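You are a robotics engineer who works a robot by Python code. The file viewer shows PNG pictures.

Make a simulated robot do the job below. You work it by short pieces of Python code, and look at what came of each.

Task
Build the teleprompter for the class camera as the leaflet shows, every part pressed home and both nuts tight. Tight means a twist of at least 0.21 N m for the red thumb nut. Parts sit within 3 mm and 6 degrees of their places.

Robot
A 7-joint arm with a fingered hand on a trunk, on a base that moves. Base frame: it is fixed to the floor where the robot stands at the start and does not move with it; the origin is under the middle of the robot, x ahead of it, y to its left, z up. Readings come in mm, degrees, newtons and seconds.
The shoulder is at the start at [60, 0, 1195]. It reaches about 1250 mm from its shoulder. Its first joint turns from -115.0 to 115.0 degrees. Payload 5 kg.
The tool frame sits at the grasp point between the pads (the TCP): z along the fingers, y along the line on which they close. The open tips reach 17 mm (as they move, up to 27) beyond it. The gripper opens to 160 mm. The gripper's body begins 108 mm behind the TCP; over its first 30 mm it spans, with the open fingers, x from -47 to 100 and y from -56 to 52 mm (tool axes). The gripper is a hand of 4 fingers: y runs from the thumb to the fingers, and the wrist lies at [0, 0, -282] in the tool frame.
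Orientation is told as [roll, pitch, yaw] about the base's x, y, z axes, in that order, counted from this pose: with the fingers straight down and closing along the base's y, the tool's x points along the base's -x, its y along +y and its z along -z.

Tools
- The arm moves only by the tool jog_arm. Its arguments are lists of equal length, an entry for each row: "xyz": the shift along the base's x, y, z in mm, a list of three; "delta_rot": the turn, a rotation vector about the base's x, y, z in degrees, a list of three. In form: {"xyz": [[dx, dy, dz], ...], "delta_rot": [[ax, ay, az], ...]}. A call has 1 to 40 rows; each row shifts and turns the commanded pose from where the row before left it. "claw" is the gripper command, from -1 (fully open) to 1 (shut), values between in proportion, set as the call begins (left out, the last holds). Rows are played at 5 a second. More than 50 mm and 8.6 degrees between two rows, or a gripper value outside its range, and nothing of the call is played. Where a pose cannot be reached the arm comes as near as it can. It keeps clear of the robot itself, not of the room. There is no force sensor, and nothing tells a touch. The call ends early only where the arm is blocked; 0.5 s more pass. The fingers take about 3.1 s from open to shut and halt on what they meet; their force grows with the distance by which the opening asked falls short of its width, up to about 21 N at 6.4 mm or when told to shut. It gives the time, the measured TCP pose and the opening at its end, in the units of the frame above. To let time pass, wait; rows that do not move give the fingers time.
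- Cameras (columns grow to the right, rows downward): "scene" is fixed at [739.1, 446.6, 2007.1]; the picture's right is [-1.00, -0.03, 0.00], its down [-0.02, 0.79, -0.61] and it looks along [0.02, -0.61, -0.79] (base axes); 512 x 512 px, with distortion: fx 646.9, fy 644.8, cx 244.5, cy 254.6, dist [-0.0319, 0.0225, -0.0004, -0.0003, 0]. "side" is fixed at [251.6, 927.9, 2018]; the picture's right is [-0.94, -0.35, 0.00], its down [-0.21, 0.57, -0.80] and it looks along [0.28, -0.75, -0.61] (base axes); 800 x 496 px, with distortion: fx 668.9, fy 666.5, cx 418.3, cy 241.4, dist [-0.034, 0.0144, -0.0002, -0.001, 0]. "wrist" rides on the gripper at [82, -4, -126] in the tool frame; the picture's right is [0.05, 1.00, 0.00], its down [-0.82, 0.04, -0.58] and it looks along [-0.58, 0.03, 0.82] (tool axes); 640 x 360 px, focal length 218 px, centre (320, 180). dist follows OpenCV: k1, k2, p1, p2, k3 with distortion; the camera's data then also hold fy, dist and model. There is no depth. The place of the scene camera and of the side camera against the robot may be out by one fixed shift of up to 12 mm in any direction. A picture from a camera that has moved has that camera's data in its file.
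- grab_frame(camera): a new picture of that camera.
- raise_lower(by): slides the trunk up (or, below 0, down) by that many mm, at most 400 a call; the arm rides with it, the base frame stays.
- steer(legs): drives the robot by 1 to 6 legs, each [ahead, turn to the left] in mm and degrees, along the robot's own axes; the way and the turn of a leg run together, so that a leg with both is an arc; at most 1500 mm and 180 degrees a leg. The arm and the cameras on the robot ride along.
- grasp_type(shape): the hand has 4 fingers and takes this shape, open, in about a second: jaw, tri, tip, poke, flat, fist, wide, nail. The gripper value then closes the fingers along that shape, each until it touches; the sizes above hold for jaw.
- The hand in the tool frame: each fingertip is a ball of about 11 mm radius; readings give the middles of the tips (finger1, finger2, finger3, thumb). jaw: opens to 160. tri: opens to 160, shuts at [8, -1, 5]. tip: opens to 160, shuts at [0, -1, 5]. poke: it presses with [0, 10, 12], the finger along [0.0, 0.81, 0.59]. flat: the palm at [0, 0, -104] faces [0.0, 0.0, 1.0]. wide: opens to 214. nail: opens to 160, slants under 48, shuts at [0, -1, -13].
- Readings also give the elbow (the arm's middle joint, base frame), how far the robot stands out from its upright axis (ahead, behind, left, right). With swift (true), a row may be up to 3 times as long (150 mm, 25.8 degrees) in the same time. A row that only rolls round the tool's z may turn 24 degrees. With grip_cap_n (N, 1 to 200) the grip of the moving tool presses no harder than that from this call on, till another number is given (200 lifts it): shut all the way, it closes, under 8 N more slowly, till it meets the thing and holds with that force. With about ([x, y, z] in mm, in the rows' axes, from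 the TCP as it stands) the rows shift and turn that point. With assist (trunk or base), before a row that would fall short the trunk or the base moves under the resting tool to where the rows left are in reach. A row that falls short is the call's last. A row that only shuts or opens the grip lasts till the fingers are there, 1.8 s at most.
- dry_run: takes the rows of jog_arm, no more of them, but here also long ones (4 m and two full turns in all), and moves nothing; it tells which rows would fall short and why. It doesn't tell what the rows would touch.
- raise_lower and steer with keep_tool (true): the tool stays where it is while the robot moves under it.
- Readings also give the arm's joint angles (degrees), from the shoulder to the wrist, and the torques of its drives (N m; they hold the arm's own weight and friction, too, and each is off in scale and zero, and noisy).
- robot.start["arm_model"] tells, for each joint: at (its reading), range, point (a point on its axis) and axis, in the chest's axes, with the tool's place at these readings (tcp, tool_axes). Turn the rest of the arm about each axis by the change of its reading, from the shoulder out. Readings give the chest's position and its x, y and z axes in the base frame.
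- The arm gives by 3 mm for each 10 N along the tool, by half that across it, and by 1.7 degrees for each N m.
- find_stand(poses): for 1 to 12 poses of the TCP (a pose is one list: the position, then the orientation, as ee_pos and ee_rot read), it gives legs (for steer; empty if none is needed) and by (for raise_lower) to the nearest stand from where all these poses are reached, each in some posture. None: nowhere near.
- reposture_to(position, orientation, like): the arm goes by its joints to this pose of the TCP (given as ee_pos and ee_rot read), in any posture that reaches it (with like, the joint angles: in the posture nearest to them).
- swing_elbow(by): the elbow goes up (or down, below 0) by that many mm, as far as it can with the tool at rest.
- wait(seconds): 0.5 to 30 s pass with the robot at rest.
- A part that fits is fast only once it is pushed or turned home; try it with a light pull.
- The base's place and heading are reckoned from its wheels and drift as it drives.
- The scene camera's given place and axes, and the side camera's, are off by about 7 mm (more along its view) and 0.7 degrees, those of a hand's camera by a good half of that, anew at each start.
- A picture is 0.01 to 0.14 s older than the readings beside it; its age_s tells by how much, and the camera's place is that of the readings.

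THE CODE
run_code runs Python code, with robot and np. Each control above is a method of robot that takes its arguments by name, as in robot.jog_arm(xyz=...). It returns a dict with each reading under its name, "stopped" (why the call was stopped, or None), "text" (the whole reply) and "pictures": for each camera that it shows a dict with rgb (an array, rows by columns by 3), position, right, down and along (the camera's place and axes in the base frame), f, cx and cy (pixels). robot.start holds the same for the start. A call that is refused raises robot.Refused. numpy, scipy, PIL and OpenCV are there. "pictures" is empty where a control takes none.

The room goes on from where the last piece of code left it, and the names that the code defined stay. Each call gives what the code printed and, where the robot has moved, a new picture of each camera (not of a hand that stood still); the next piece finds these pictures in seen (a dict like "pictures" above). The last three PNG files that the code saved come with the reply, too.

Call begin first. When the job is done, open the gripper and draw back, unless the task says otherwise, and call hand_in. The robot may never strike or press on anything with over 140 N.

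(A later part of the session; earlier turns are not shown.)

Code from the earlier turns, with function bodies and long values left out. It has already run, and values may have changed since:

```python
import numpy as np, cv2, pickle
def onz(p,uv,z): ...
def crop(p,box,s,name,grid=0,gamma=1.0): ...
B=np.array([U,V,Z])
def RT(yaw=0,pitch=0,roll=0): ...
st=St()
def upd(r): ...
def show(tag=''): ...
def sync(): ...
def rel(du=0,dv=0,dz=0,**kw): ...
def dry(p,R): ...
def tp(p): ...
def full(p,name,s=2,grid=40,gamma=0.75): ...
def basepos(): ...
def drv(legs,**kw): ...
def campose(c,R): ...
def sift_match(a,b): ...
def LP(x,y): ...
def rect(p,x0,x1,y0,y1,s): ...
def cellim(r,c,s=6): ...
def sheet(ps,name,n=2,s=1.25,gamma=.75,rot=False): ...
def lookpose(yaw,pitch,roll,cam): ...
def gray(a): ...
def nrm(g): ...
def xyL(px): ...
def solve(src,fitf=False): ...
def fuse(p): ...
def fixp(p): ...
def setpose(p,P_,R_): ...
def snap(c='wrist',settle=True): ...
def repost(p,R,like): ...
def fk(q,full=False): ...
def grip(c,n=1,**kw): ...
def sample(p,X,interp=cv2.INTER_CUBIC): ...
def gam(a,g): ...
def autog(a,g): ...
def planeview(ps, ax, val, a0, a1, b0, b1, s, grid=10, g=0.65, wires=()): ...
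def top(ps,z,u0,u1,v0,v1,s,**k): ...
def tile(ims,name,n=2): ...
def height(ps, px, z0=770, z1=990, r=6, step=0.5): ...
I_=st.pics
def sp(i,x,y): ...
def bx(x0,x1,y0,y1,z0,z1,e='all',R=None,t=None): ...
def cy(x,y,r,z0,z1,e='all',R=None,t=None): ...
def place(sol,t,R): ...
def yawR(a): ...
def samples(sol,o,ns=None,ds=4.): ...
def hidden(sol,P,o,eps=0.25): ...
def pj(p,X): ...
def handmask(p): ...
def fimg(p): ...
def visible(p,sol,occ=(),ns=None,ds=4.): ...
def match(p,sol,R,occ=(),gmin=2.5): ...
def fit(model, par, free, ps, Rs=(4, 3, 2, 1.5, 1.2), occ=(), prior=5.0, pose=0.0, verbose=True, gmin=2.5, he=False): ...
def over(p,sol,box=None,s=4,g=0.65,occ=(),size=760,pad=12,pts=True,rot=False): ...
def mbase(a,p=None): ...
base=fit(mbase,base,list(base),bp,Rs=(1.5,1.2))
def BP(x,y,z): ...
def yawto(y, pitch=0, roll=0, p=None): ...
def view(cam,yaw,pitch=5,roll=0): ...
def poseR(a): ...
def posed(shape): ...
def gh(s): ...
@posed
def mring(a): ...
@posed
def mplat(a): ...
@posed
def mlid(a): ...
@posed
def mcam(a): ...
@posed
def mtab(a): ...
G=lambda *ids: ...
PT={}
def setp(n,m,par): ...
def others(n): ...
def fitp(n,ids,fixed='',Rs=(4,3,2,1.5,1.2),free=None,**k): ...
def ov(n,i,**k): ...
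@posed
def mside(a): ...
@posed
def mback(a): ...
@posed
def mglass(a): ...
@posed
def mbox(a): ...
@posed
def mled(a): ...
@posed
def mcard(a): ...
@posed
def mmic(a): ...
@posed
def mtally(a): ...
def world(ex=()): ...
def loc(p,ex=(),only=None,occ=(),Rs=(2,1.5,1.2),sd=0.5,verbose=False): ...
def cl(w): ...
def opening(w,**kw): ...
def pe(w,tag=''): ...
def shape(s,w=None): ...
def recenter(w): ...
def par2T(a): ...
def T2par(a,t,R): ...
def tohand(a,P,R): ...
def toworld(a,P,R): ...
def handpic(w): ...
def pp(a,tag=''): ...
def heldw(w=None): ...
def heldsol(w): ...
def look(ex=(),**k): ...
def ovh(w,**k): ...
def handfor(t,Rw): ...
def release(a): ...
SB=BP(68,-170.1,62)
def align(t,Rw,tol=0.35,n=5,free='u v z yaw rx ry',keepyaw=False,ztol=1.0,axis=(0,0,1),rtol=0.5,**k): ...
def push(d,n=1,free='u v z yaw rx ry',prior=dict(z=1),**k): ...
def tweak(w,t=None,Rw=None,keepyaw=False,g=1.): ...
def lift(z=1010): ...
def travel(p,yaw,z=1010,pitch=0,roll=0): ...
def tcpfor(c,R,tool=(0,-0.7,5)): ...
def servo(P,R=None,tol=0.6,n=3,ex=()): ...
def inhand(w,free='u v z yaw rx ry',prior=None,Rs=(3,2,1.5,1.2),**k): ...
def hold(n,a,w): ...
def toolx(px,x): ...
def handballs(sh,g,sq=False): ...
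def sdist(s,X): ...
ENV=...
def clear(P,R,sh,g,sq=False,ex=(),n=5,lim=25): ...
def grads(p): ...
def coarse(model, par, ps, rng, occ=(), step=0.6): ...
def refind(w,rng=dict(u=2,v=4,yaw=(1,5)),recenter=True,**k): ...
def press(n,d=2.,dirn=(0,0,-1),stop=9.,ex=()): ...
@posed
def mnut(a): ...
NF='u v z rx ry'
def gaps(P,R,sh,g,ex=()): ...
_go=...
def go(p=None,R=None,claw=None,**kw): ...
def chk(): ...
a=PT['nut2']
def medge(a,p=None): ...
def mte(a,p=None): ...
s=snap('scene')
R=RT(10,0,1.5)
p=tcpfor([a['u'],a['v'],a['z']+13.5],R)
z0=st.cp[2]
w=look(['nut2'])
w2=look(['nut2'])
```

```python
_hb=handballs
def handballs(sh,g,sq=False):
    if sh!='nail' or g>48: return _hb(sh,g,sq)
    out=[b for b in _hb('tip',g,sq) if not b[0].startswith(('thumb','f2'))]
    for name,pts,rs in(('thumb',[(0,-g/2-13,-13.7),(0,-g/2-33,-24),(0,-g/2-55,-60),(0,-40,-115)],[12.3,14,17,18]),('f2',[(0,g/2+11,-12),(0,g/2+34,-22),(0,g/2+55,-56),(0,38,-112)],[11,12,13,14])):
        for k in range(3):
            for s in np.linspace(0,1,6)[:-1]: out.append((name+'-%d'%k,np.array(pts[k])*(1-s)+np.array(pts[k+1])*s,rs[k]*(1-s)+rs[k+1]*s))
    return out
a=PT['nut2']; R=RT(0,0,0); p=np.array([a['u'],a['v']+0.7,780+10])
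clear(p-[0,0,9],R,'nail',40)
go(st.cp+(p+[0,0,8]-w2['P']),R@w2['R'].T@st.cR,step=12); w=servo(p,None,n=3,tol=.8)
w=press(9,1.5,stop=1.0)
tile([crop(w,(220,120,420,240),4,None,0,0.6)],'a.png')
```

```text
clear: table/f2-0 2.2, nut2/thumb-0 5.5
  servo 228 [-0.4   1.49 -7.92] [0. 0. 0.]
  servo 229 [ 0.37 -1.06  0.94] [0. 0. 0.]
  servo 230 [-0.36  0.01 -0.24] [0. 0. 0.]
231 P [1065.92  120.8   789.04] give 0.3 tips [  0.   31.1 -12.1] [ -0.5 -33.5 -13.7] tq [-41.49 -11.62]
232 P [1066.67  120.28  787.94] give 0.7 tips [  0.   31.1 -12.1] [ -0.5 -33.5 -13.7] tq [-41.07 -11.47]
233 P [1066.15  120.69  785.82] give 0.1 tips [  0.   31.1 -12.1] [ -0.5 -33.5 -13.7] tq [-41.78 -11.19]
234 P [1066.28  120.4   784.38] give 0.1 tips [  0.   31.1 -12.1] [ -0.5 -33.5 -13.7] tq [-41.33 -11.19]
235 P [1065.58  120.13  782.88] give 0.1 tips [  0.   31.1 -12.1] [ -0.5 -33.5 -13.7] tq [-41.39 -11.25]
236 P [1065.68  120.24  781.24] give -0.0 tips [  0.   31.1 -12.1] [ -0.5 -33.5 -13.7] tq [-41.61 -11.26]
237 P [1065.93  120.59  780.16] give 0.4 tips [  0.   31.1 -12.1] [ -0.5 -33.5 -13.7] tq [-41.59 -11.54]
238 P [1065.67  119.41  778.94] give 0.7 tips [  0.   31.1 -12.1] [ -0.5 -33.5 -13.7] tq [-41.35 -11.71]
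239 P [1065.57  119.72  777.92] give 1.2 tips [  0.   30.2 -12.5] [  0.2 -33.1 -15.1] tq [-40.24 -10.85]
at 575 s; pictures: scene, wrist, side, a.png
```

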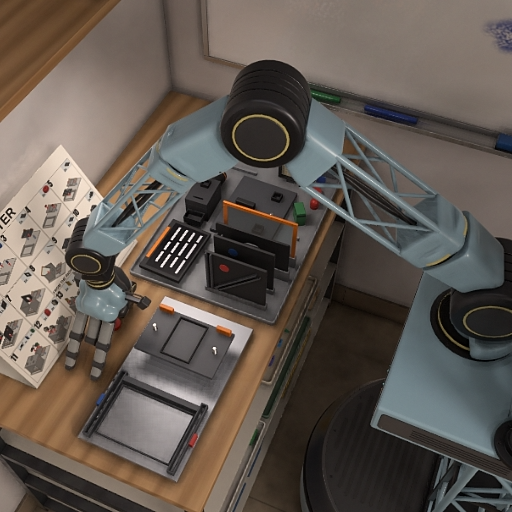

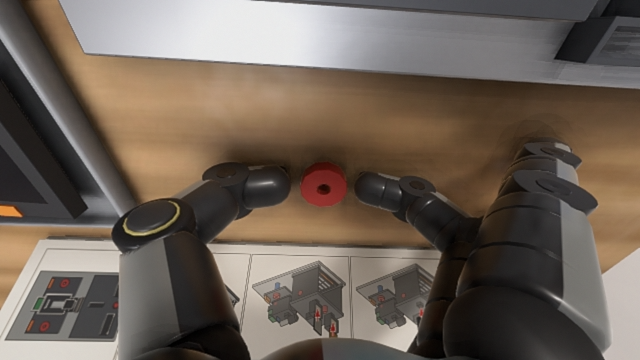

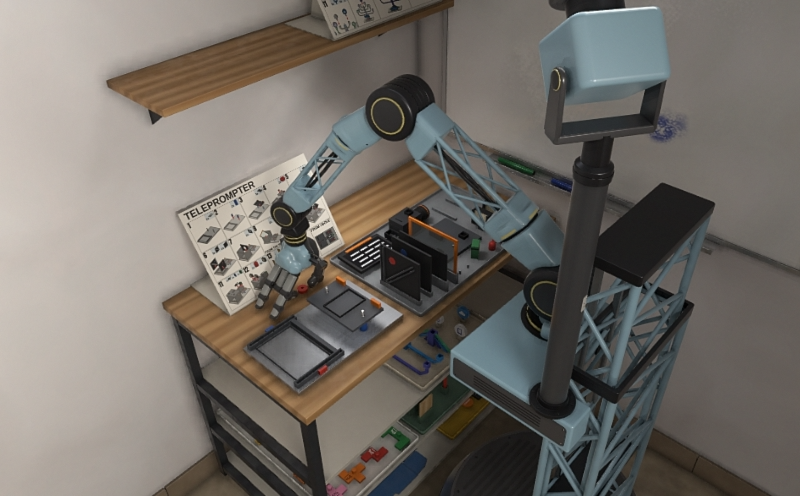

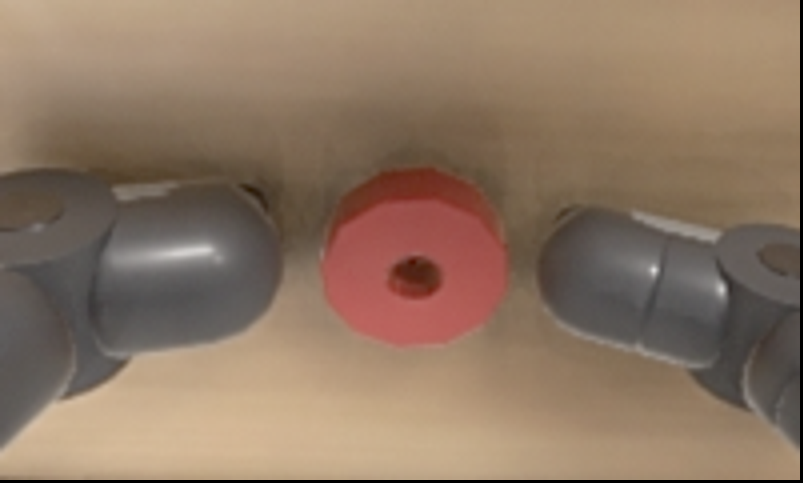

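```python
grip(1,grip_cap_n=5); upd(robot.wait(seconds=1)); w=look(['nut2']); print(st.gap,st.tips); pe(w)
b=coarse(mnut,PT['nut2'],[w],dict(u=2,v=4)); b=fit(mnut,b,'u v rx ry',[w],Rs=(2,1.2),prior=2); hold('nut2',b,w); ims=[ovh(w,size=400)]
rel(dz=8,step=8); rel(dz=6,step=8)
for i in range(3):
    w=look(); inhand(w,NF,prior=dict(z=1,rx=4,ry=4)); print(st.gap,st.tips[[1,3]].ravel(),w['P'][2]); ims.append(ovh(w,size=400))
    if i<2: upd(robot.wait(seconds=6))
tile(ims,'a.png',4)
```

```text
24.6 [[ 29.9 115.6  -5.9]
 [  0.7  20.9 -12.3]
 [-30.2 113.6  -5.7]
 [  0.5 -27.3 -14.4]]
 240 P [1066.29  121.75  779.01] ypr [-0.07 -0.1   1.39] P-cp [0.63 0.84 2.13] read-P [ 0.3  -0.9  -0.11] gap 24.6
fit n=38 med|e|=0.18 in=0.82: u 1066.90(0.26), v 119.75(0.31), rx -0.08(1.30), ry -0.13(0.98)
in hand u 0.60 v -1.99 z 0.81 yaw 0.07 rx -1.47 ry -0.03
fit n=33 med|e|=0.14 in=0.82: u 0.57(0.73), v -1.93(0.37), z 0.92(0.78), rx -0.95(1.71), ry 0.34(1.26)
24.9 [  0.7  20.9 -12.3   0.5 -27.3 -14.4] 791.3885925213876
fit n=33 med|e|=0.20 in=0.79: u 0.56(0.76), v -1.90(0.38), z 0.93(0.80), rx -0.92(1.77), ry 0.29(1.33)
24.9 [  0.7  20.9 -12.3   0.5 -27.3 -14.4] 791.3121858120766
fit n=37 med|e|=0.16 in=0.73: u 0.38(0.69), v -1.70(0.36), z 0.78(0.74), rx 0.51(1.77), ry 0.73(1.25)
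24.0 [  0.7  20.9 -12.3  -0.1 -26.2 -13.4] 791.413599421369
at 592 s; pictures: scene, wrist, side, a.png
```

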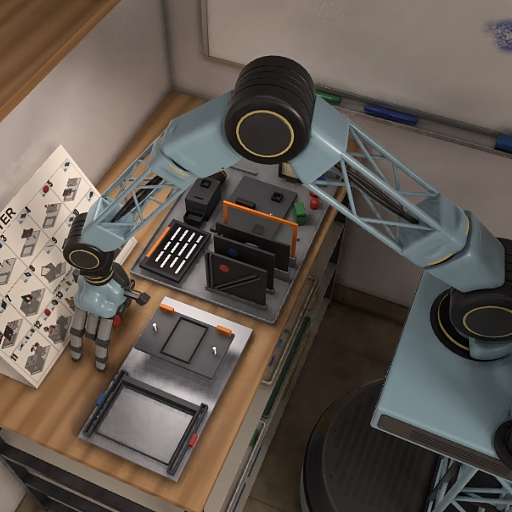

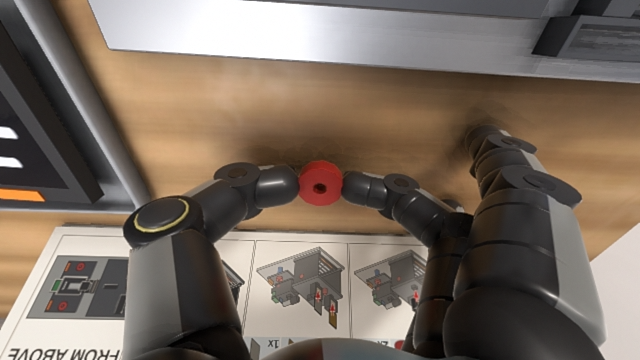

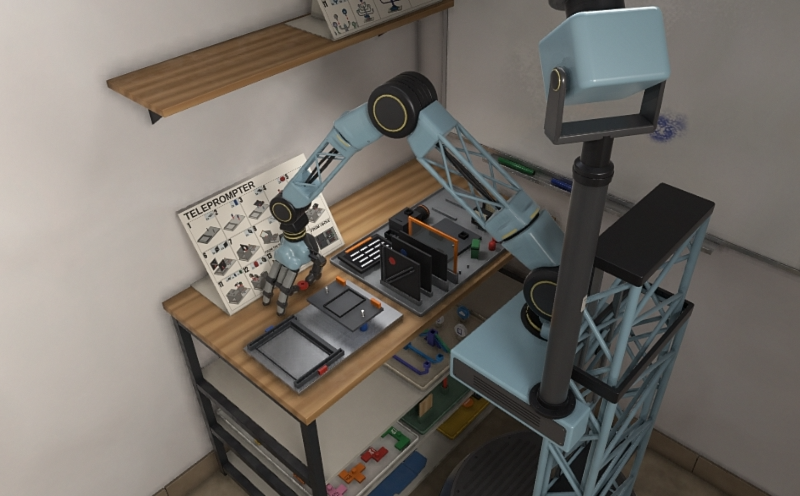

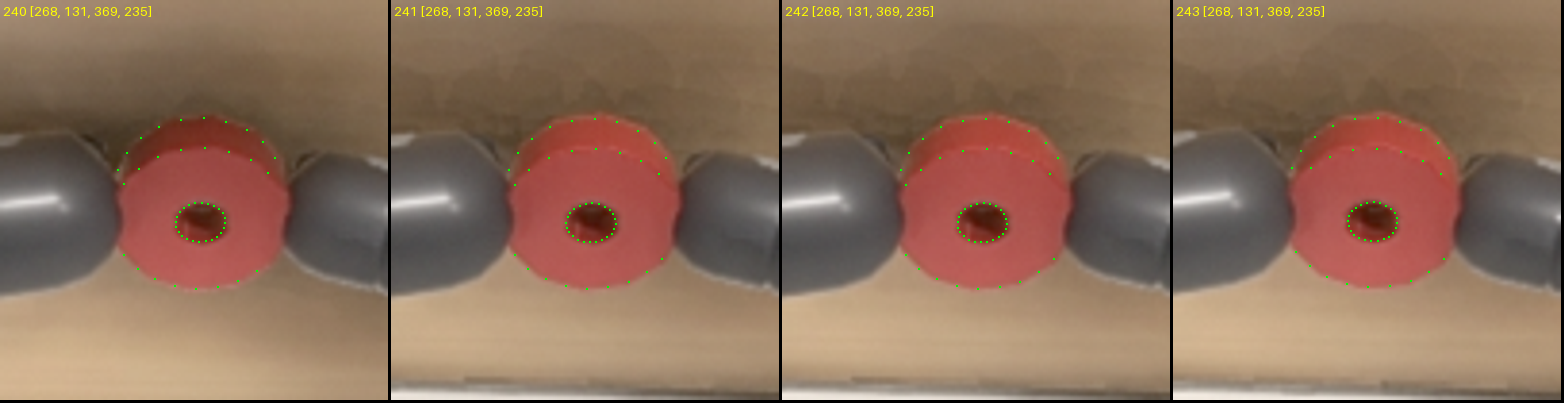

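```python
st.g0=st.gap; st.allow=set()
go([st.cp[0],st.cp[1],872],step=12); go([SB[0],SB[1]+2,870],step=15); chk()
w=look(); inhand(w,NF,prior=dict(z=.5)); pp(heldw(w))
w=align(SB+[0,0,2.5],poseR(dict(heldw(w),rx=0,ry=0)),free=NF,rtol=2.,tol=0.5,n=5); chk()
w=push([0,0,-1.5],5,free=NF,prior=dict(z=.5))
tile([over(w,heldsol(w)+mbase(PT['base']),box=(270,120,370,230),size=500)],'a.png')
```

```text
fit n=39 med|e|=0.27 in=0.67: u 0.77(0.44), v -2.02(0.32), z 0.96(0.45), rx -1.06(1.45), ry -0.79(1.00)
 u 959.49 v 120.12 z 871.28 yaw -0.16 rx -1.05 ry -0.41
  align 244 e [ -1.94   0.5  -12.18] rot [1.05 0.41 0.  ]
  align 245 e [ 0.04 -0.64  0.68] rot [-0.44  0.89  0.03]
  align 246 e [0.03 0.17 0.39] rot [-0.02 -0.1   0.08]
247 P-cp [ 1.38 -0.42 -0.12] part [957.68 120.64 857.62  -0.25  -0.39   0.31] hand [ 0.67 -1.61  0.93  0.07 -1.1  -0.95] gap 24.1 tipz [-12.3 -13.9] tq [-34.65 -10.37]
248 P-cp [ 1.78 -0.28  0.02] part [958.08 120.73 856.26  -0.24  -0.12  -0.03] hand [ 0.66 -1.66  0.94  0.07 -0.87 -1.26] gap 24.1 tipz [-12.3 -13.9] tq [-34.88 -11.01]
249 P-cp [ 0.96 -0.4   0.2 ] part [957.57 120.57 854.95  -0.24  -0.66  -0.15] hand [ 0.98 -1.7   0.95  0.07 -1.38 -1.4 ] gap 24.1 tipz [-12.3 -13.9] tq [-34.72 -10.77]
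250 P-cp [ 1.47 -0.25  0.44] part [957.9  120.42 853.7   -0.26  -0.16  -0.54] hand [ 0.79 -1.99  0.96  0.07 -0.9  -1.79] gap 23.4 tipz [-12.3 -13.9] tq [-34.35 -11.4 ]
251 P-cp [ 0.43 -0.49  0.9 ] part [956.1  120.29 852.57  -0.24  -0.14   0.64] hand [ 0.04 -1.89  0.85  0.07 -0.86 -0.6 ] gap 23.5 tipz [-12.3 -13.9] tq [-33.85 -10.22]
at 604 s; pictures: scene, wrist, side, a.png
```

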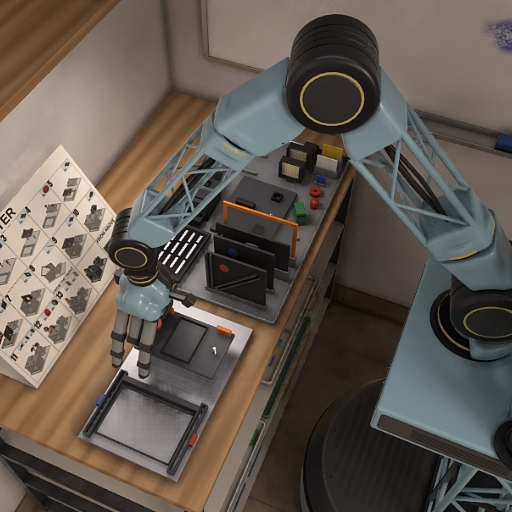

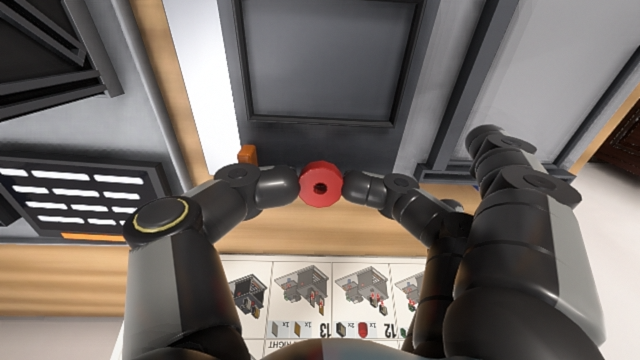

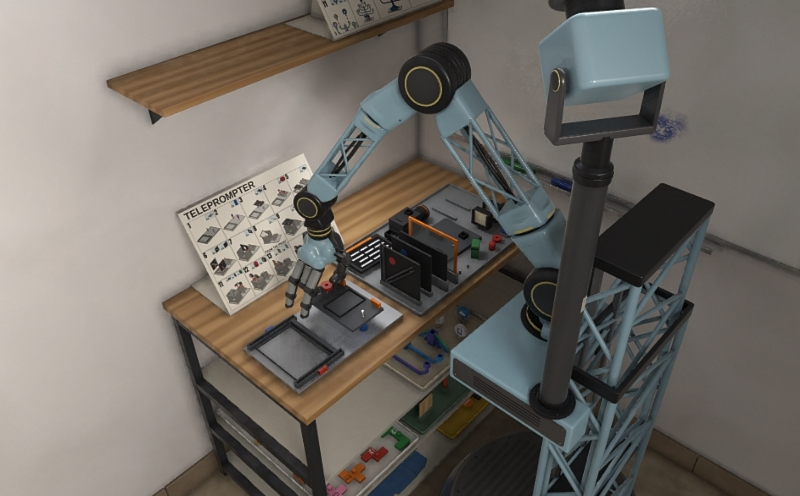

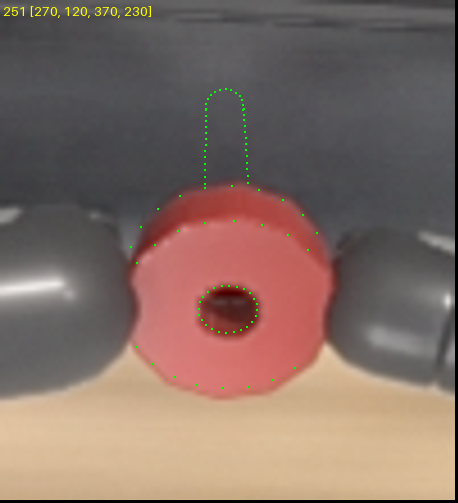

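```python
w=push([0,0,-1.0],2,free=NF,prior=dict(z=.7,rx=5,ry=5))
tile([over(I_[i],[cy(0,0,1,0,1)],box=(280,145,360,220),size=390,g='auto') for i in(249,251,252,253)],'a.png',4)
```

```text
252 P-cp [ 0.68 -0.45  0.71] part [957.89 120.38 851.55  -0.29   0.36  -4.1 ] hand [ 1.58 -1.83  1.06  0.07 -0.33 -5.32] gap 23.5 tipz [-12.3 -13.9] tq [-34.74 -10.8 ]
253 P-cp [ 0.94 -0.51  0.22] part [958.34 120.3  850.07  -0.25   0.54  -4.55] hand [ 1.77 -1.85  1.07  0.07 -0.17 -5.77] gap 23.5 tipz [-12.3 -13.9] tq [-33.64 -10.04]
at 606 s; pictures: scene, wrist, side, a.png
```

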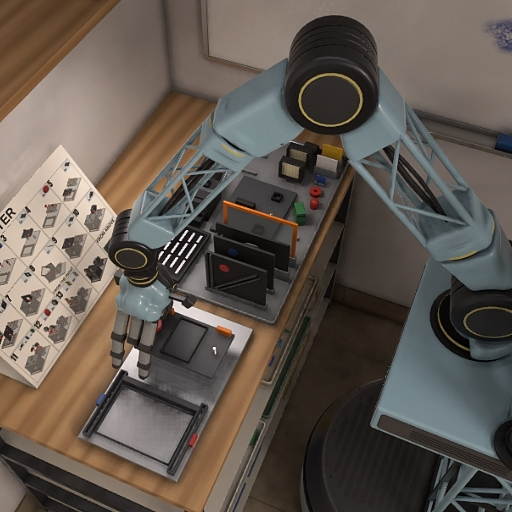

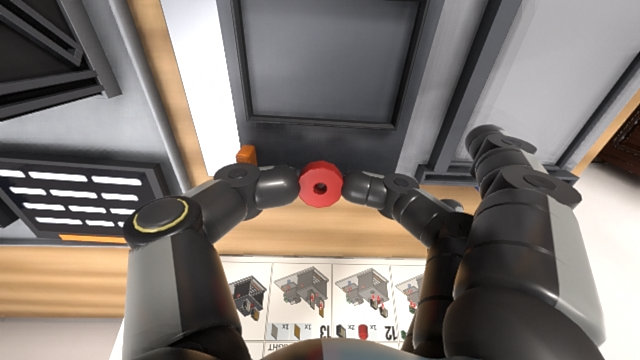

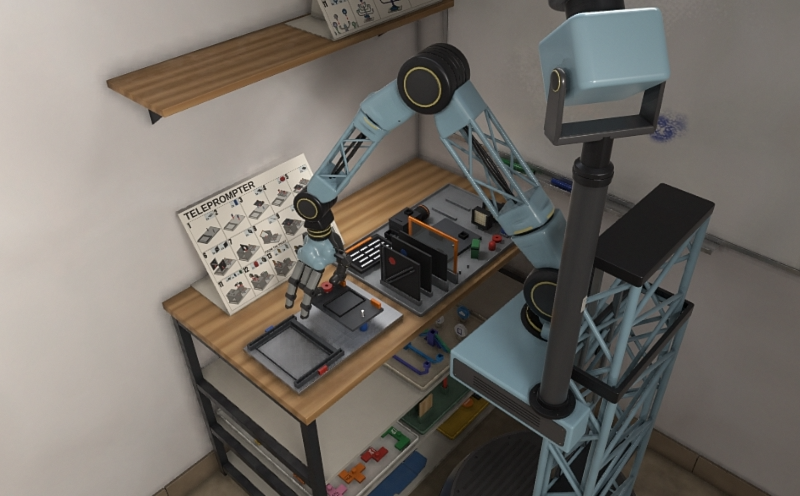

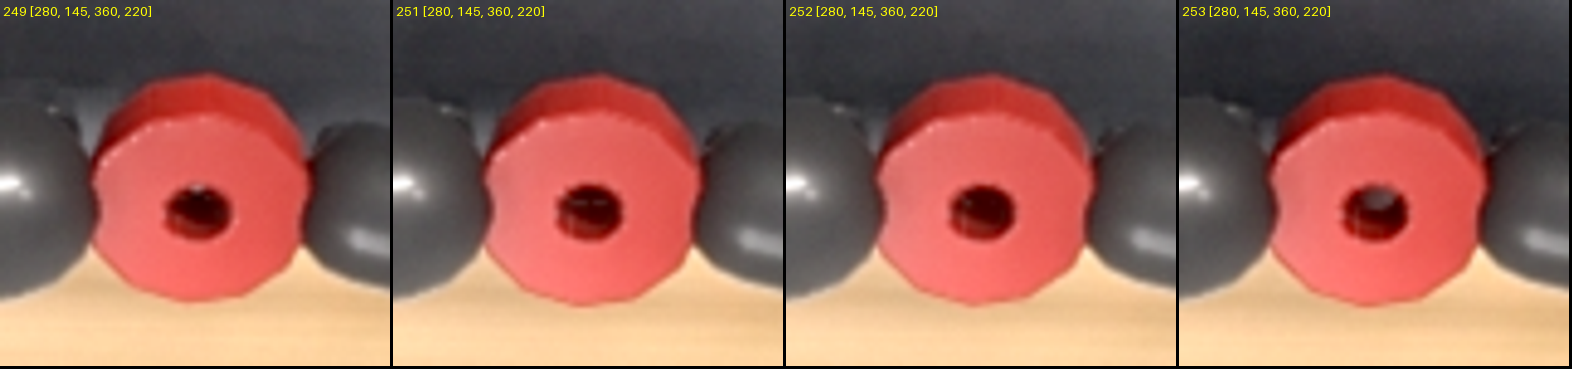

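```python
st.h=dict(st.h0); st.w=w
w=press(6,1.2,stop=1.2); print(st.gap)
tile([over(I_[i],[cy(0,0,1,0,1)],box=(280,145,360,220),size=300,g='auto') for i in range(254,len(I_))],'a.png',5)
```

```text
254 P [956.46 122.1  848.21] give 0.4 tips [  0.7  20.9 -12.3] [  0.6 -26.9 -13.9] tq [-34.31 -10.51]
255 P [957.26 123.78 846.06] give -0.6 tips [  0.7  20.9 -12.3] [  0.6 -26.9 -13.9] tq [-34.42 -10.93]
256 P [956.74 122.52 845.93] give 0.5 tips [ -0.3  20.  -11.6] [  0.6 -26.9 -13.9] tq [-34.03 -10.45]
257 P [956.72 122.69 844.38] give 0.1 tips [  0.1  20.6 -12.1] [  0.6 -26.9 -13.9] tq [-33.33  -8.79]
258 P [957.04 122.74 843.99] give 0.9 tips [  0.1  20.6 -12.1] [  0.6 -26.9 -13.9] tq [-32.92  -7.83]
259 P [956.7  122.62 844.07] give 2.2 tips [  0.1  20.6 -12.1] [  0.6 -26.9 -13.9] tq [-31.75  -7.19]
23.5
at 612 s; pictures: scene, wrist, side, a.png
```

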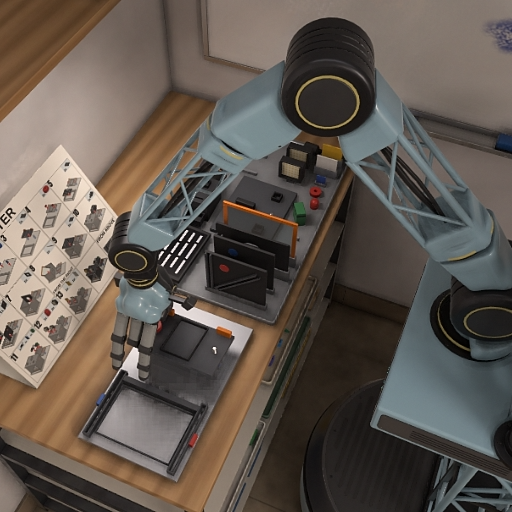

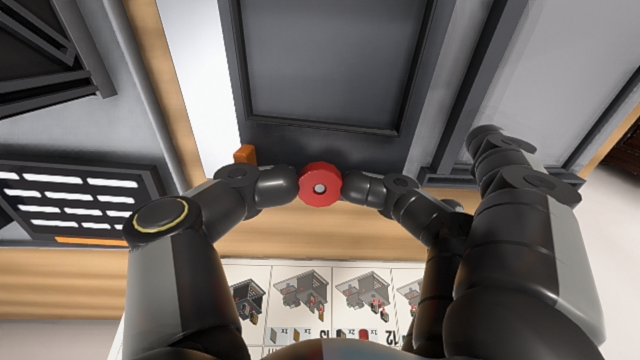

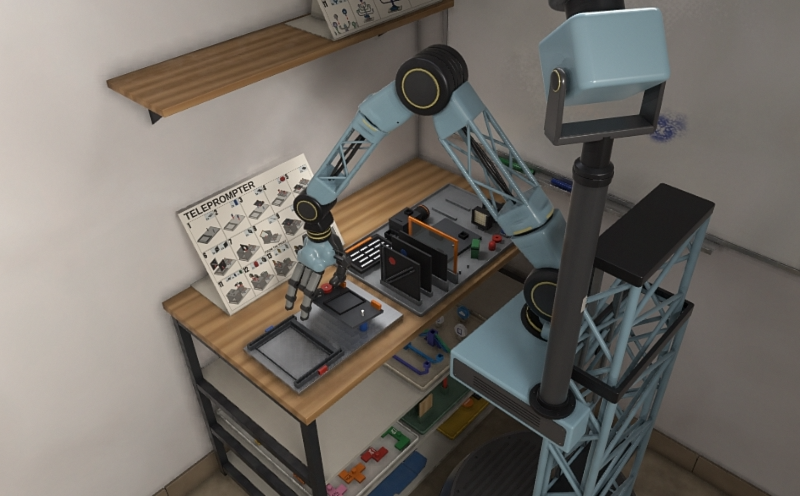

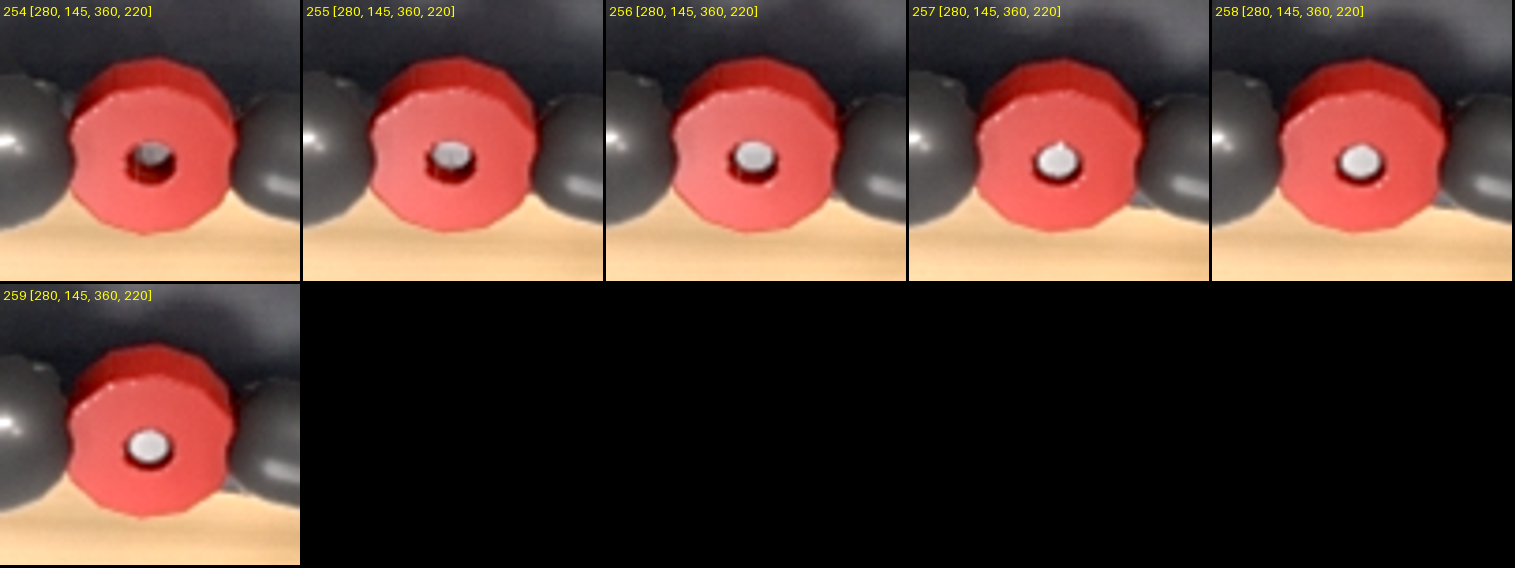

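```python
rel(dz=3); opening(40); release(dict(st.h0,u=SB[0],v=SB[1],z=844,rx=0,ry=0,yaw=0)); st.allow={'plat','nut2'}; rel(dz=30,step=10); st.allow=set()
shape('tip',42); w=look(['nut2'])
def nutz(n,w,verbose=True):
    a=coarse(mnut,PT[n],[w],dict(z=6),occ=others(n)); PT[n]=fit(mnut,a,'z',[w],Rs=(2,1.2),occ=others(n),verbose=verbose); return PT[n]['z']
nutz('nut2',w); pe(w); tile([ov('nut2',w,size=450,pad=15)],'a.png')
for y in(-30,-45,-60,-90,-120,-135,-150,-180,-210):
    R=RT(y,0,1.5); print(y,end=' '); clear(tcpfor([SB[0],SB[1],853.5],R),R,'tip',40,ex=['nut2','base'],n=3); print('   ',end=''); clear(tcpfor([SB[0],SB[1],853.5],R),R,'tip',26,True,ex=['nut2'],n=3)
```

```text
fit n=52 med|e|=0.24 in=0.62: z 846.28(0.23)
 260 P [956.59 120.68 875.19] ypr [-0.32  1.26  0.54] P-cp [ 0.97 -2.    0.55] read-P [-0.23  1.26 -0.09] gap 52.6
-30 clear: plat/thumb-tip 1.6, sp2/thumb-tip 17.9
   clear: plat/thumb-tip 1.7, base/thumb-tip 9.3, sp2/thumb-tip 13.6
-45 clear: plat/thumb-tip 1.6, sp2/thumb-tip 17.9
   clear: plat/thumb-tip 1.7, base/thumb-tip 9.2, sp2/thumb-tip 13.6
-60 clear: plat/thumb-tip 1.6, sp2/thumb-tip 17.9
   clear: plat/thumb-tip 1.7, base/thumb-tip 9.2, sp2/thumb-tip 13.6
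-90 clear: plat/thumb-tip 1.6, sp2/thumb-tip 17.9
   clear: plat/thumb-tip 1.7, base/thumb-tip 9.2, sp2/thumb-tip 13.6
-120 clear: plat/thumb-tip 1.6, sp2/thumb-tip 17.9
   clear: plat/thumb-tip 1.7, base/thumb-tip 9.2, sp2/thumb-tip 13.6
-135 clear: plat/thumb-tip 1.6, sp2/thumb-tip 17.9
   clear: plat/thumb-tip 1.7, base/thumb-tip 9.2, sp2/thumb-tip 13.6
-150 clear: plat/thumb-tip 1.6, sp2/thumb-tip 17.9
   clear: plat/thumb-tip 1.7, base/thumb-tip 9.2, sp2/thumb-tip 13.6
-180 clear: plat/f2-0 -3.3, sp2/thumb-tip 17.9
   clear: plat/f2-0 0.9, base/thumb-tip 9.2, sp2/thumb-tip 13.6
-210 clear: plat/f2-0 0.8, sp2/thumb-tip 17.9
   clear: plat/thumb-tip 1.7, base/thumb-tip 9.3, sp2/thumb-tip 13.6
at 623 s; pictures: scene, wrist, side, a.png
```

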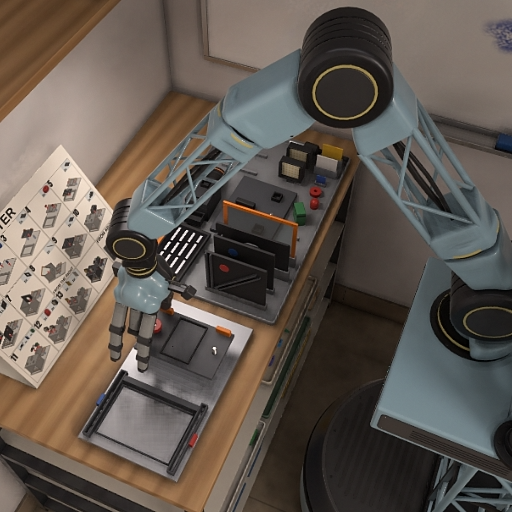

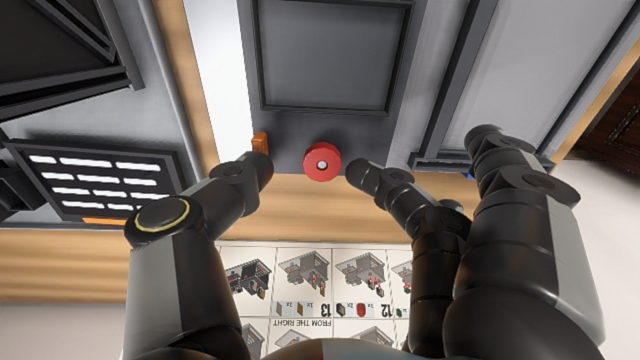

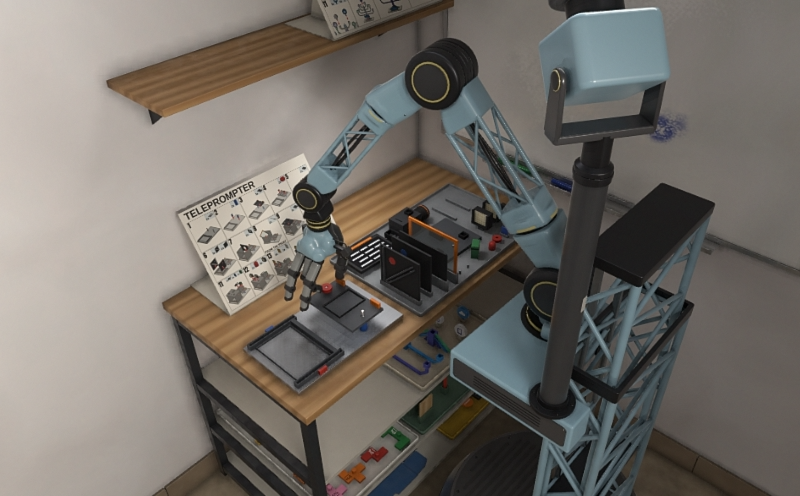

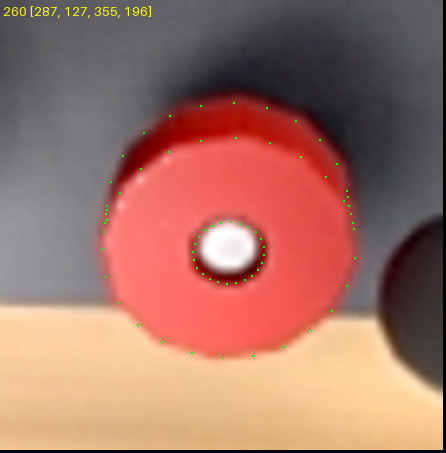

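```python
def opening(w,**kw):
    grip(cl(w),**kw)
    for i in range(6):
        if abs(st.gap-w)<2.2: break
        upd(robot.wait(seconds=0.5))
def close(c,cap):
    grip(cl(c) if c>0 else 1,grip_cap_n=cap)
    for i in range(8):
        g=st.gap; upd(robot.wait(seconds=0.5))
        if abs(st.gap-g)<0.5: break
    st.g0=st.gap
def spin(C,ang,dz=0,step=7.5):
    C=np.array([C[0],C[1],0.]); n=int(np.ceil(abs(ang)/step)); xs=[];ws_=[]; p=st.cp.copy(); Rz=yawR(ang/n)
    for i in range(n):
        q=C+Rz@(p-C)+[0,0,dz/n]; xs.append(list(B.T@(q-p))); ws_.append([0,0,ang/n]); p=q
    r=upd(robot.jog_arm(xyz=xs,delta_rot=ws_))
    if r['stopped']: sync(); raise RuntimeError('stopped')
    st.cp=p; st.cR=yawR(ang)@st.cR; st.yaw+=ang
def tq7(n=3):
    v=[st.tq[6]]
    for i in range(n-1): upd(robot.wait(seconds=0.5)); v.append(st.tq[6])
    return round(float(np.mean(v)),3)
def nutpose(S_,yaw,z): R=RT(yaw,0,1.5); return tcpfor([S_[0],S_[1],z],R,(0,-1.0,5)),R
opening(40,grip_cap_n=200); st.yaw=0
p,R=nutpose(SB,45,855.5); go(p+[0,0,22],R); st.yaw=45; w=servo(p+[0,0,14],R,n=2,ex=['nut2'])
st.allow={'nut2'}; go(st.cp+(p-w['P']),step=5); w=servo(p,None,n=3,ex=['nut2'],tol=.7); print('free',tq7())
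close(18,200); w=look(['nut2']); pe(w); print(st.tips[[1,3]],tq7(),nutz('nut2',w))
for i in range(4):
    spin(SB,-45,-0.3); t=tq7(); w=look(['nut2']); print(st.yaw,'tq7',t,'P',w['P'],'P-cp',w['P']-st.cp,'gap',st.gap,'nut z %.2f'%nutz('nut2',w,False),st.tq[[1,3]],st.tips[[1,3],0])
tile([over(I_[i],[cy(0,0,1,0,1)],box=(280,130,360,205),size=300,g='auto') for i in range(len(I_)-5,len(I_))],'a.png',5)
```

```text
servo 261 [ 0.66  5.78 -9.98] [0.6  0.15 1.03]
  servo 262 [-2.7  -2.65  1.32] [-0.2   0.2  -0.92]
  servo 263 [-2.77  0.55 -4.44] [0. 0. 0.]
  servo 264 [-2.58  1.01 -3.17] [0. 0. 0.]
  servo 265 [-1.26  0.17 -3.41] [0. 0. 0.]
free -0.033
 266 P [957.77 121.32 862.23] ypr [46.44 -0.82  0.35] P-cp [ 8.22 -4.61  9.99] read-P [ 0.76  0.31 -0.83] gap 30.1
fit n=11 med|e|=0.60 in=0.27: z 853.64(0.99)
[[  0.2  -2.9  -3.7]
 [  0.7 -36.3   3.2]] 0.043 853.6412940524484
0 tq7 0.243 P [963.33 122.6  861.51] P-cp [ 7.68 -7.42  9.57] gap 26.9 nut z 858.58 [-20.04  -0.59] [0.2 0. ]
-45 tq7 -0.223 P [958.5  119.65 861.4 ] P-cp [-4.35 -8.98  9.76] gap 14.4 nut z 853.33 [-23.9  -18.45] [-0.5  0. ]
-90 tq7 -0.023 P [968.04 118.09 858.88] P-cp [ 1.08 -4.44  7.53] gap 16.9 nut z 859.48 [-24.91  -9.1 ] [-0.1  0. ]
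-135 tq7 3.273 P [964.82 120.58 862.01] P-cp [-0.74  5.27 10.96] gap 18.1 nut z 864.24 [-19.59  -3.07] [0.2 0.1]
at 658 s; pictures: scene, wrist, side, a.png
```

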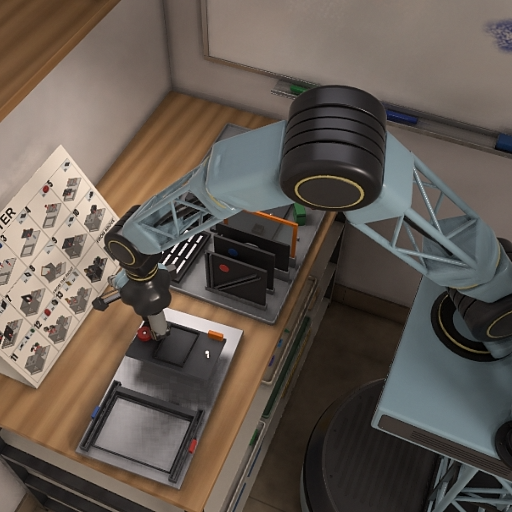

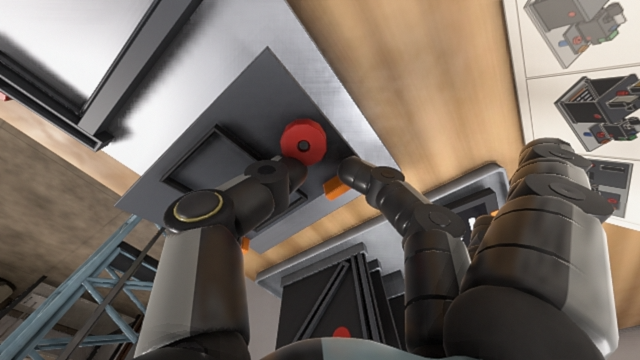

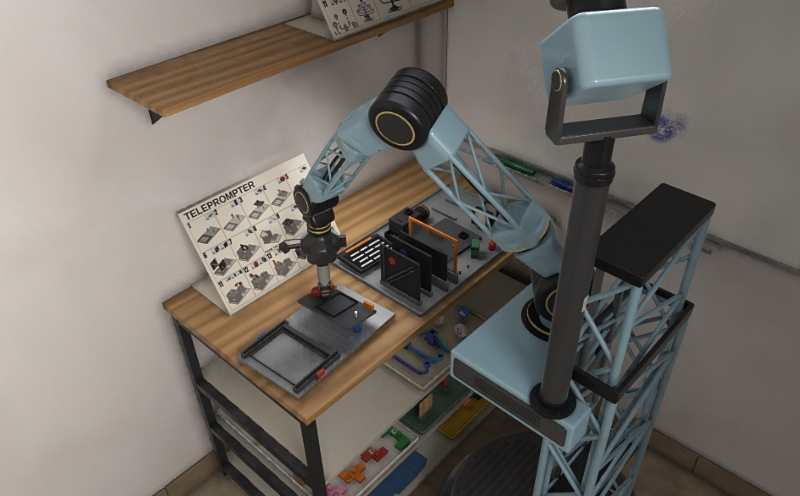

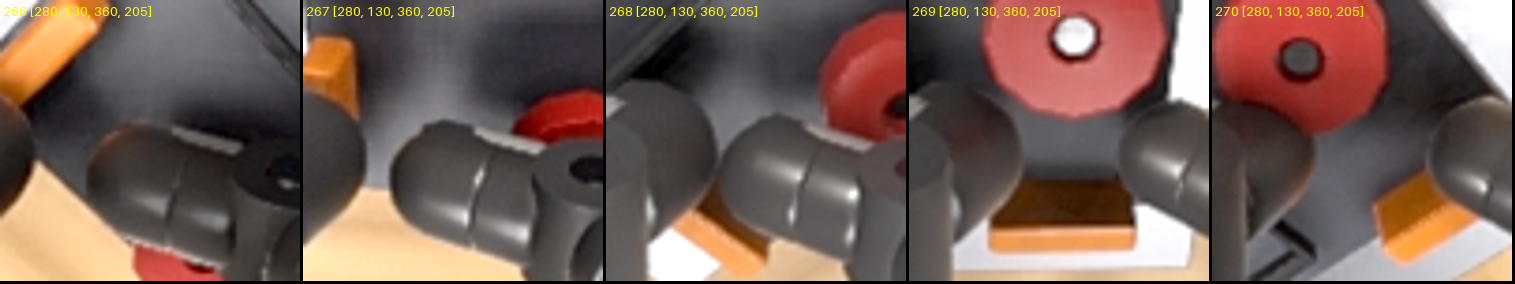

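```python
st.allow=set(PT)|set(ENV)
_go(st.cp+[0,0,12],yawR(4)@st.cR,step=4); _go(st.cp+[0,0,60],None,step=10); st.yaw+=4; show(); print(st.tips)
st.allow=set()
sheet([I_[i] for i in(261,262,263,264,265,266)],'a.png',2,1.1)
for i in range(260,267): print(i,I_[i]['tips'][[1,3]].ravel(),I_[i]['P'],I_[i]['tp'],I_[i]['cp'])
```

```text
p [966.69 115.33 922.9 ] ypr [-130.1   -0.4    2. ] err [ 1.14  0.01 -0.15] gap 16.6 q [-44.   31.9 -34.2 110.4  22.6  43.7  36.9] tq [ -1.37 -31.27  -5.69 -12.06  -0.69   0.49  -0.23]
[[ 30.  124.4 -15. ]
 [  0.2  18.6   7. ]
 [-30.4 123.9 -14.3]
 [ -0.2 -21.7   4.1]]
260 [ -0.2  26.1   5.8  -0.3 -47.2   3.2] [956.59 120.68 875.19] [956.36 121.94 875.1 ] [955.62 122.68 874.64]
261 [  0.4  31.7   5.9   0.5 -28.1   3.6] [956.28 115.45 884.5 ] [956.06 115.99 884.5 ] [956.94 121.24 882.52]
262 [  0.4  31.7   5.9  -0.2 -33.3   3.7] [959.64 123.89 873.21] [959.84 123.99 873.  ] [957.6  127.02 872.54]
263 [  0.4  31.7   5.9  -0.2 -33.3   3.7] [959.7  120.68 864.97] [960.3  120.19 863.9 ] [954.89 124.37 859.86]
264 [  0.4  31.7   5.9  -0.2 -33.3   3.7] [959.51 120.23 863.69] [960.01 119.85 863.  ] [952.13 124.92 855.42]
265 [  0.5  28.8   6.2  -0.2 -33.3   3.7] [958.2  121.07 863.94] [958.35 121.02 864.7 ] [949.55 125.93 852.25]
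266 [  0.2  -2.9  -3.7   0.7 -36.3   3.2] [957.77 121.32 862.23] [958.53 121.63 861.4 ] [949.55 125.93 852.25]
at 661 s; pictures: scene, wrist, side, a.png
```

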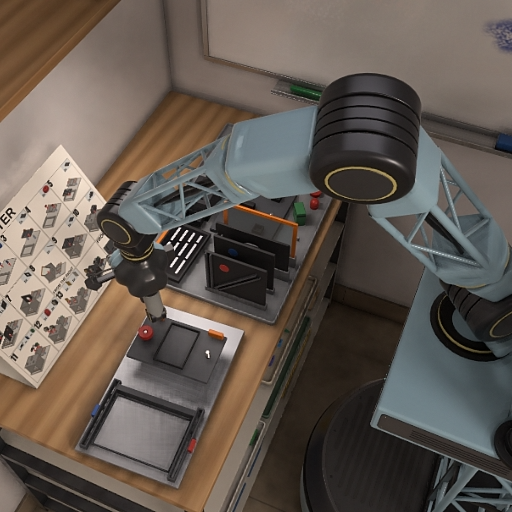

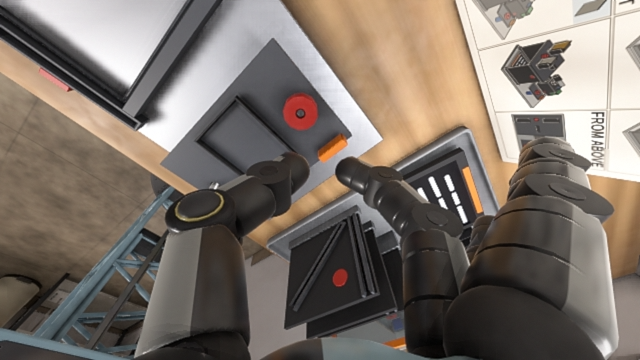

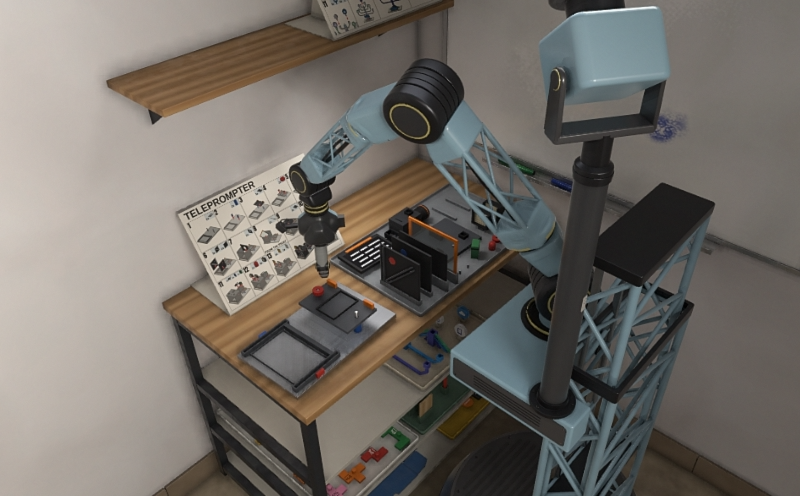

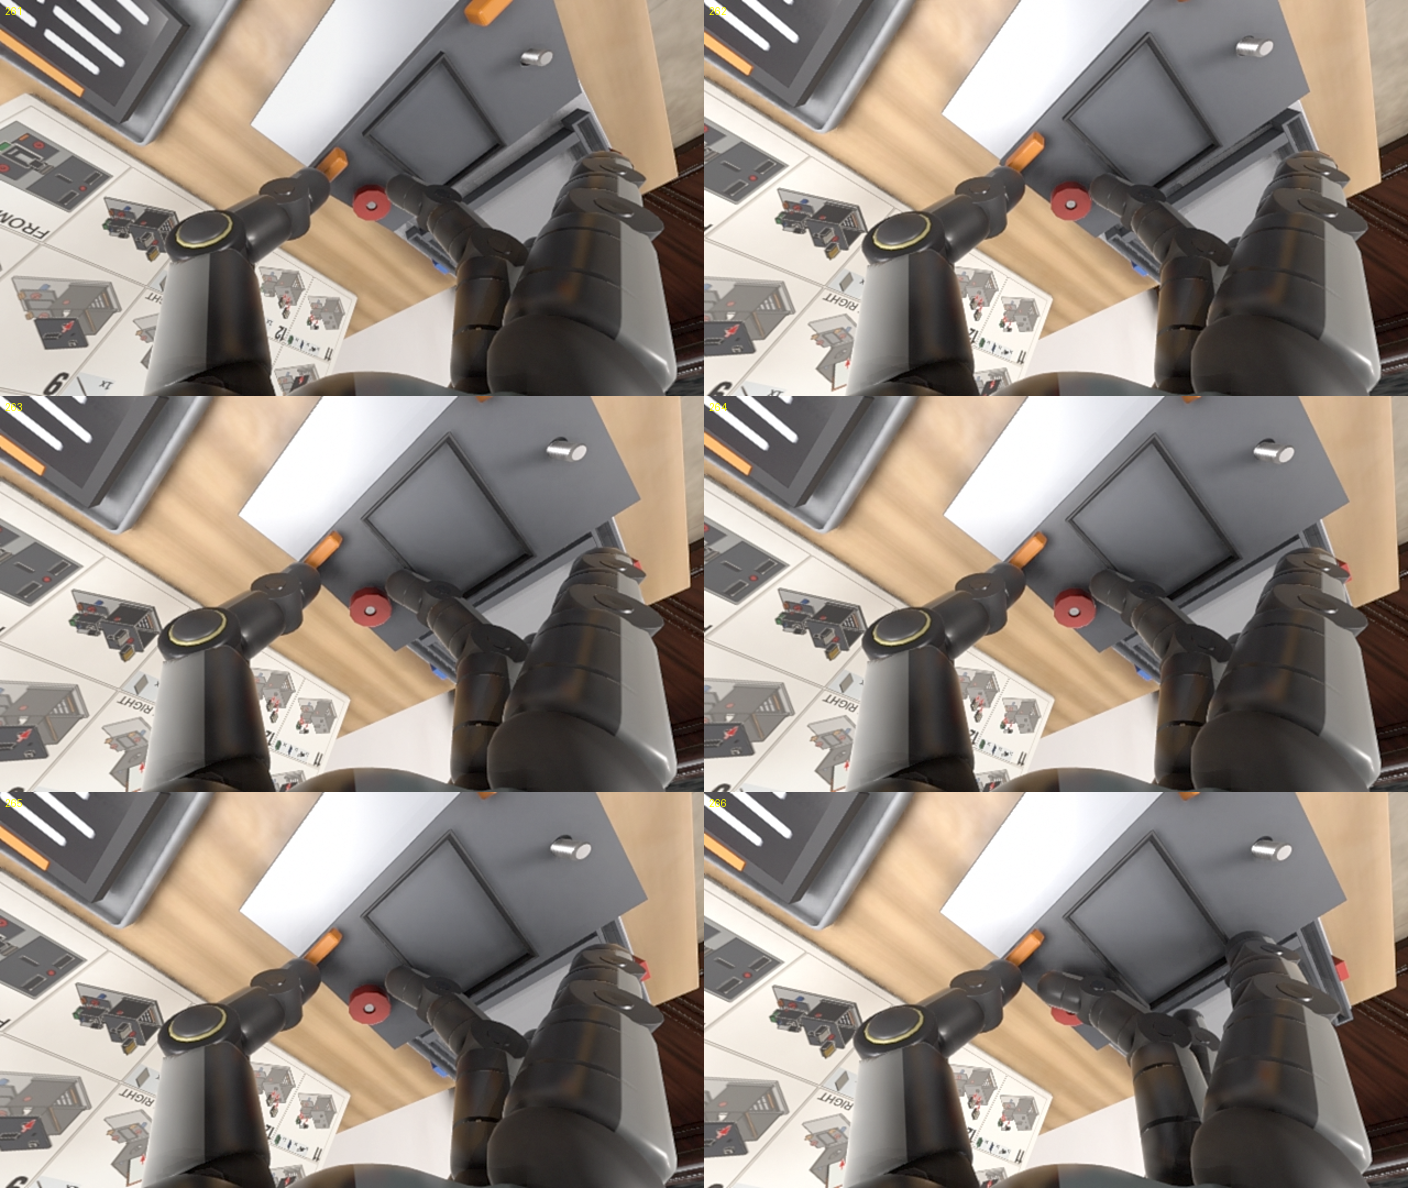

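```python
_go(st.cp+[-40,40,50]); yawto(-90,0,0,[900,200,980]); shape('wide')
vs=[view((900,400,1060),-90,5),view((760,230,1060),0,5),view((860,200,1060),0,5)]
def tpx(w,px,z): return onz(w,px,z)
sheet(vs,'a.png',2,1.2)
tile([top(vs[1],808,760,1060,0,440,2.2,grid=20,g=1)],'b.png')
```

```text
271  p [906.2  326.44 928.  ] ypr [-90.    4.9   0. ] err [ 0.17 -1.02 -0.76] gap 212.9 q [-50.4  31.3 -20.9 105.8  21.7  44.   16.2] tq [ -1.32 -34.51  -3.61 -12.46  -0.4    0.34  -0.32]
272  p [833.01 236.36 928.5 ] ypr [-0.1  4.9  0.1] err [ 0.48  0.33 -0.26] gap 212.9 q [-32.5  23.1  -1.4 117.7   4.5  43.4 -62.7] tq [ -2.2  -29.1   -1.1  -11.98  -0.35   0.82  -0.22]
273  p [934.4  204.85 929.3 ] ypr [-0.1  4.9  0. ] err [ 1.86 -1.18  0.54] gap 212.9 q [-26.8  29.6  -3.2 106.1   4.7  48.9 -69.8] tq [ -1.6  -34.71  -1.25 -12.74  -0.39   0.74  -0.26]
at 672 s; pictures: scene, wrist, side, a.png, b.png
```

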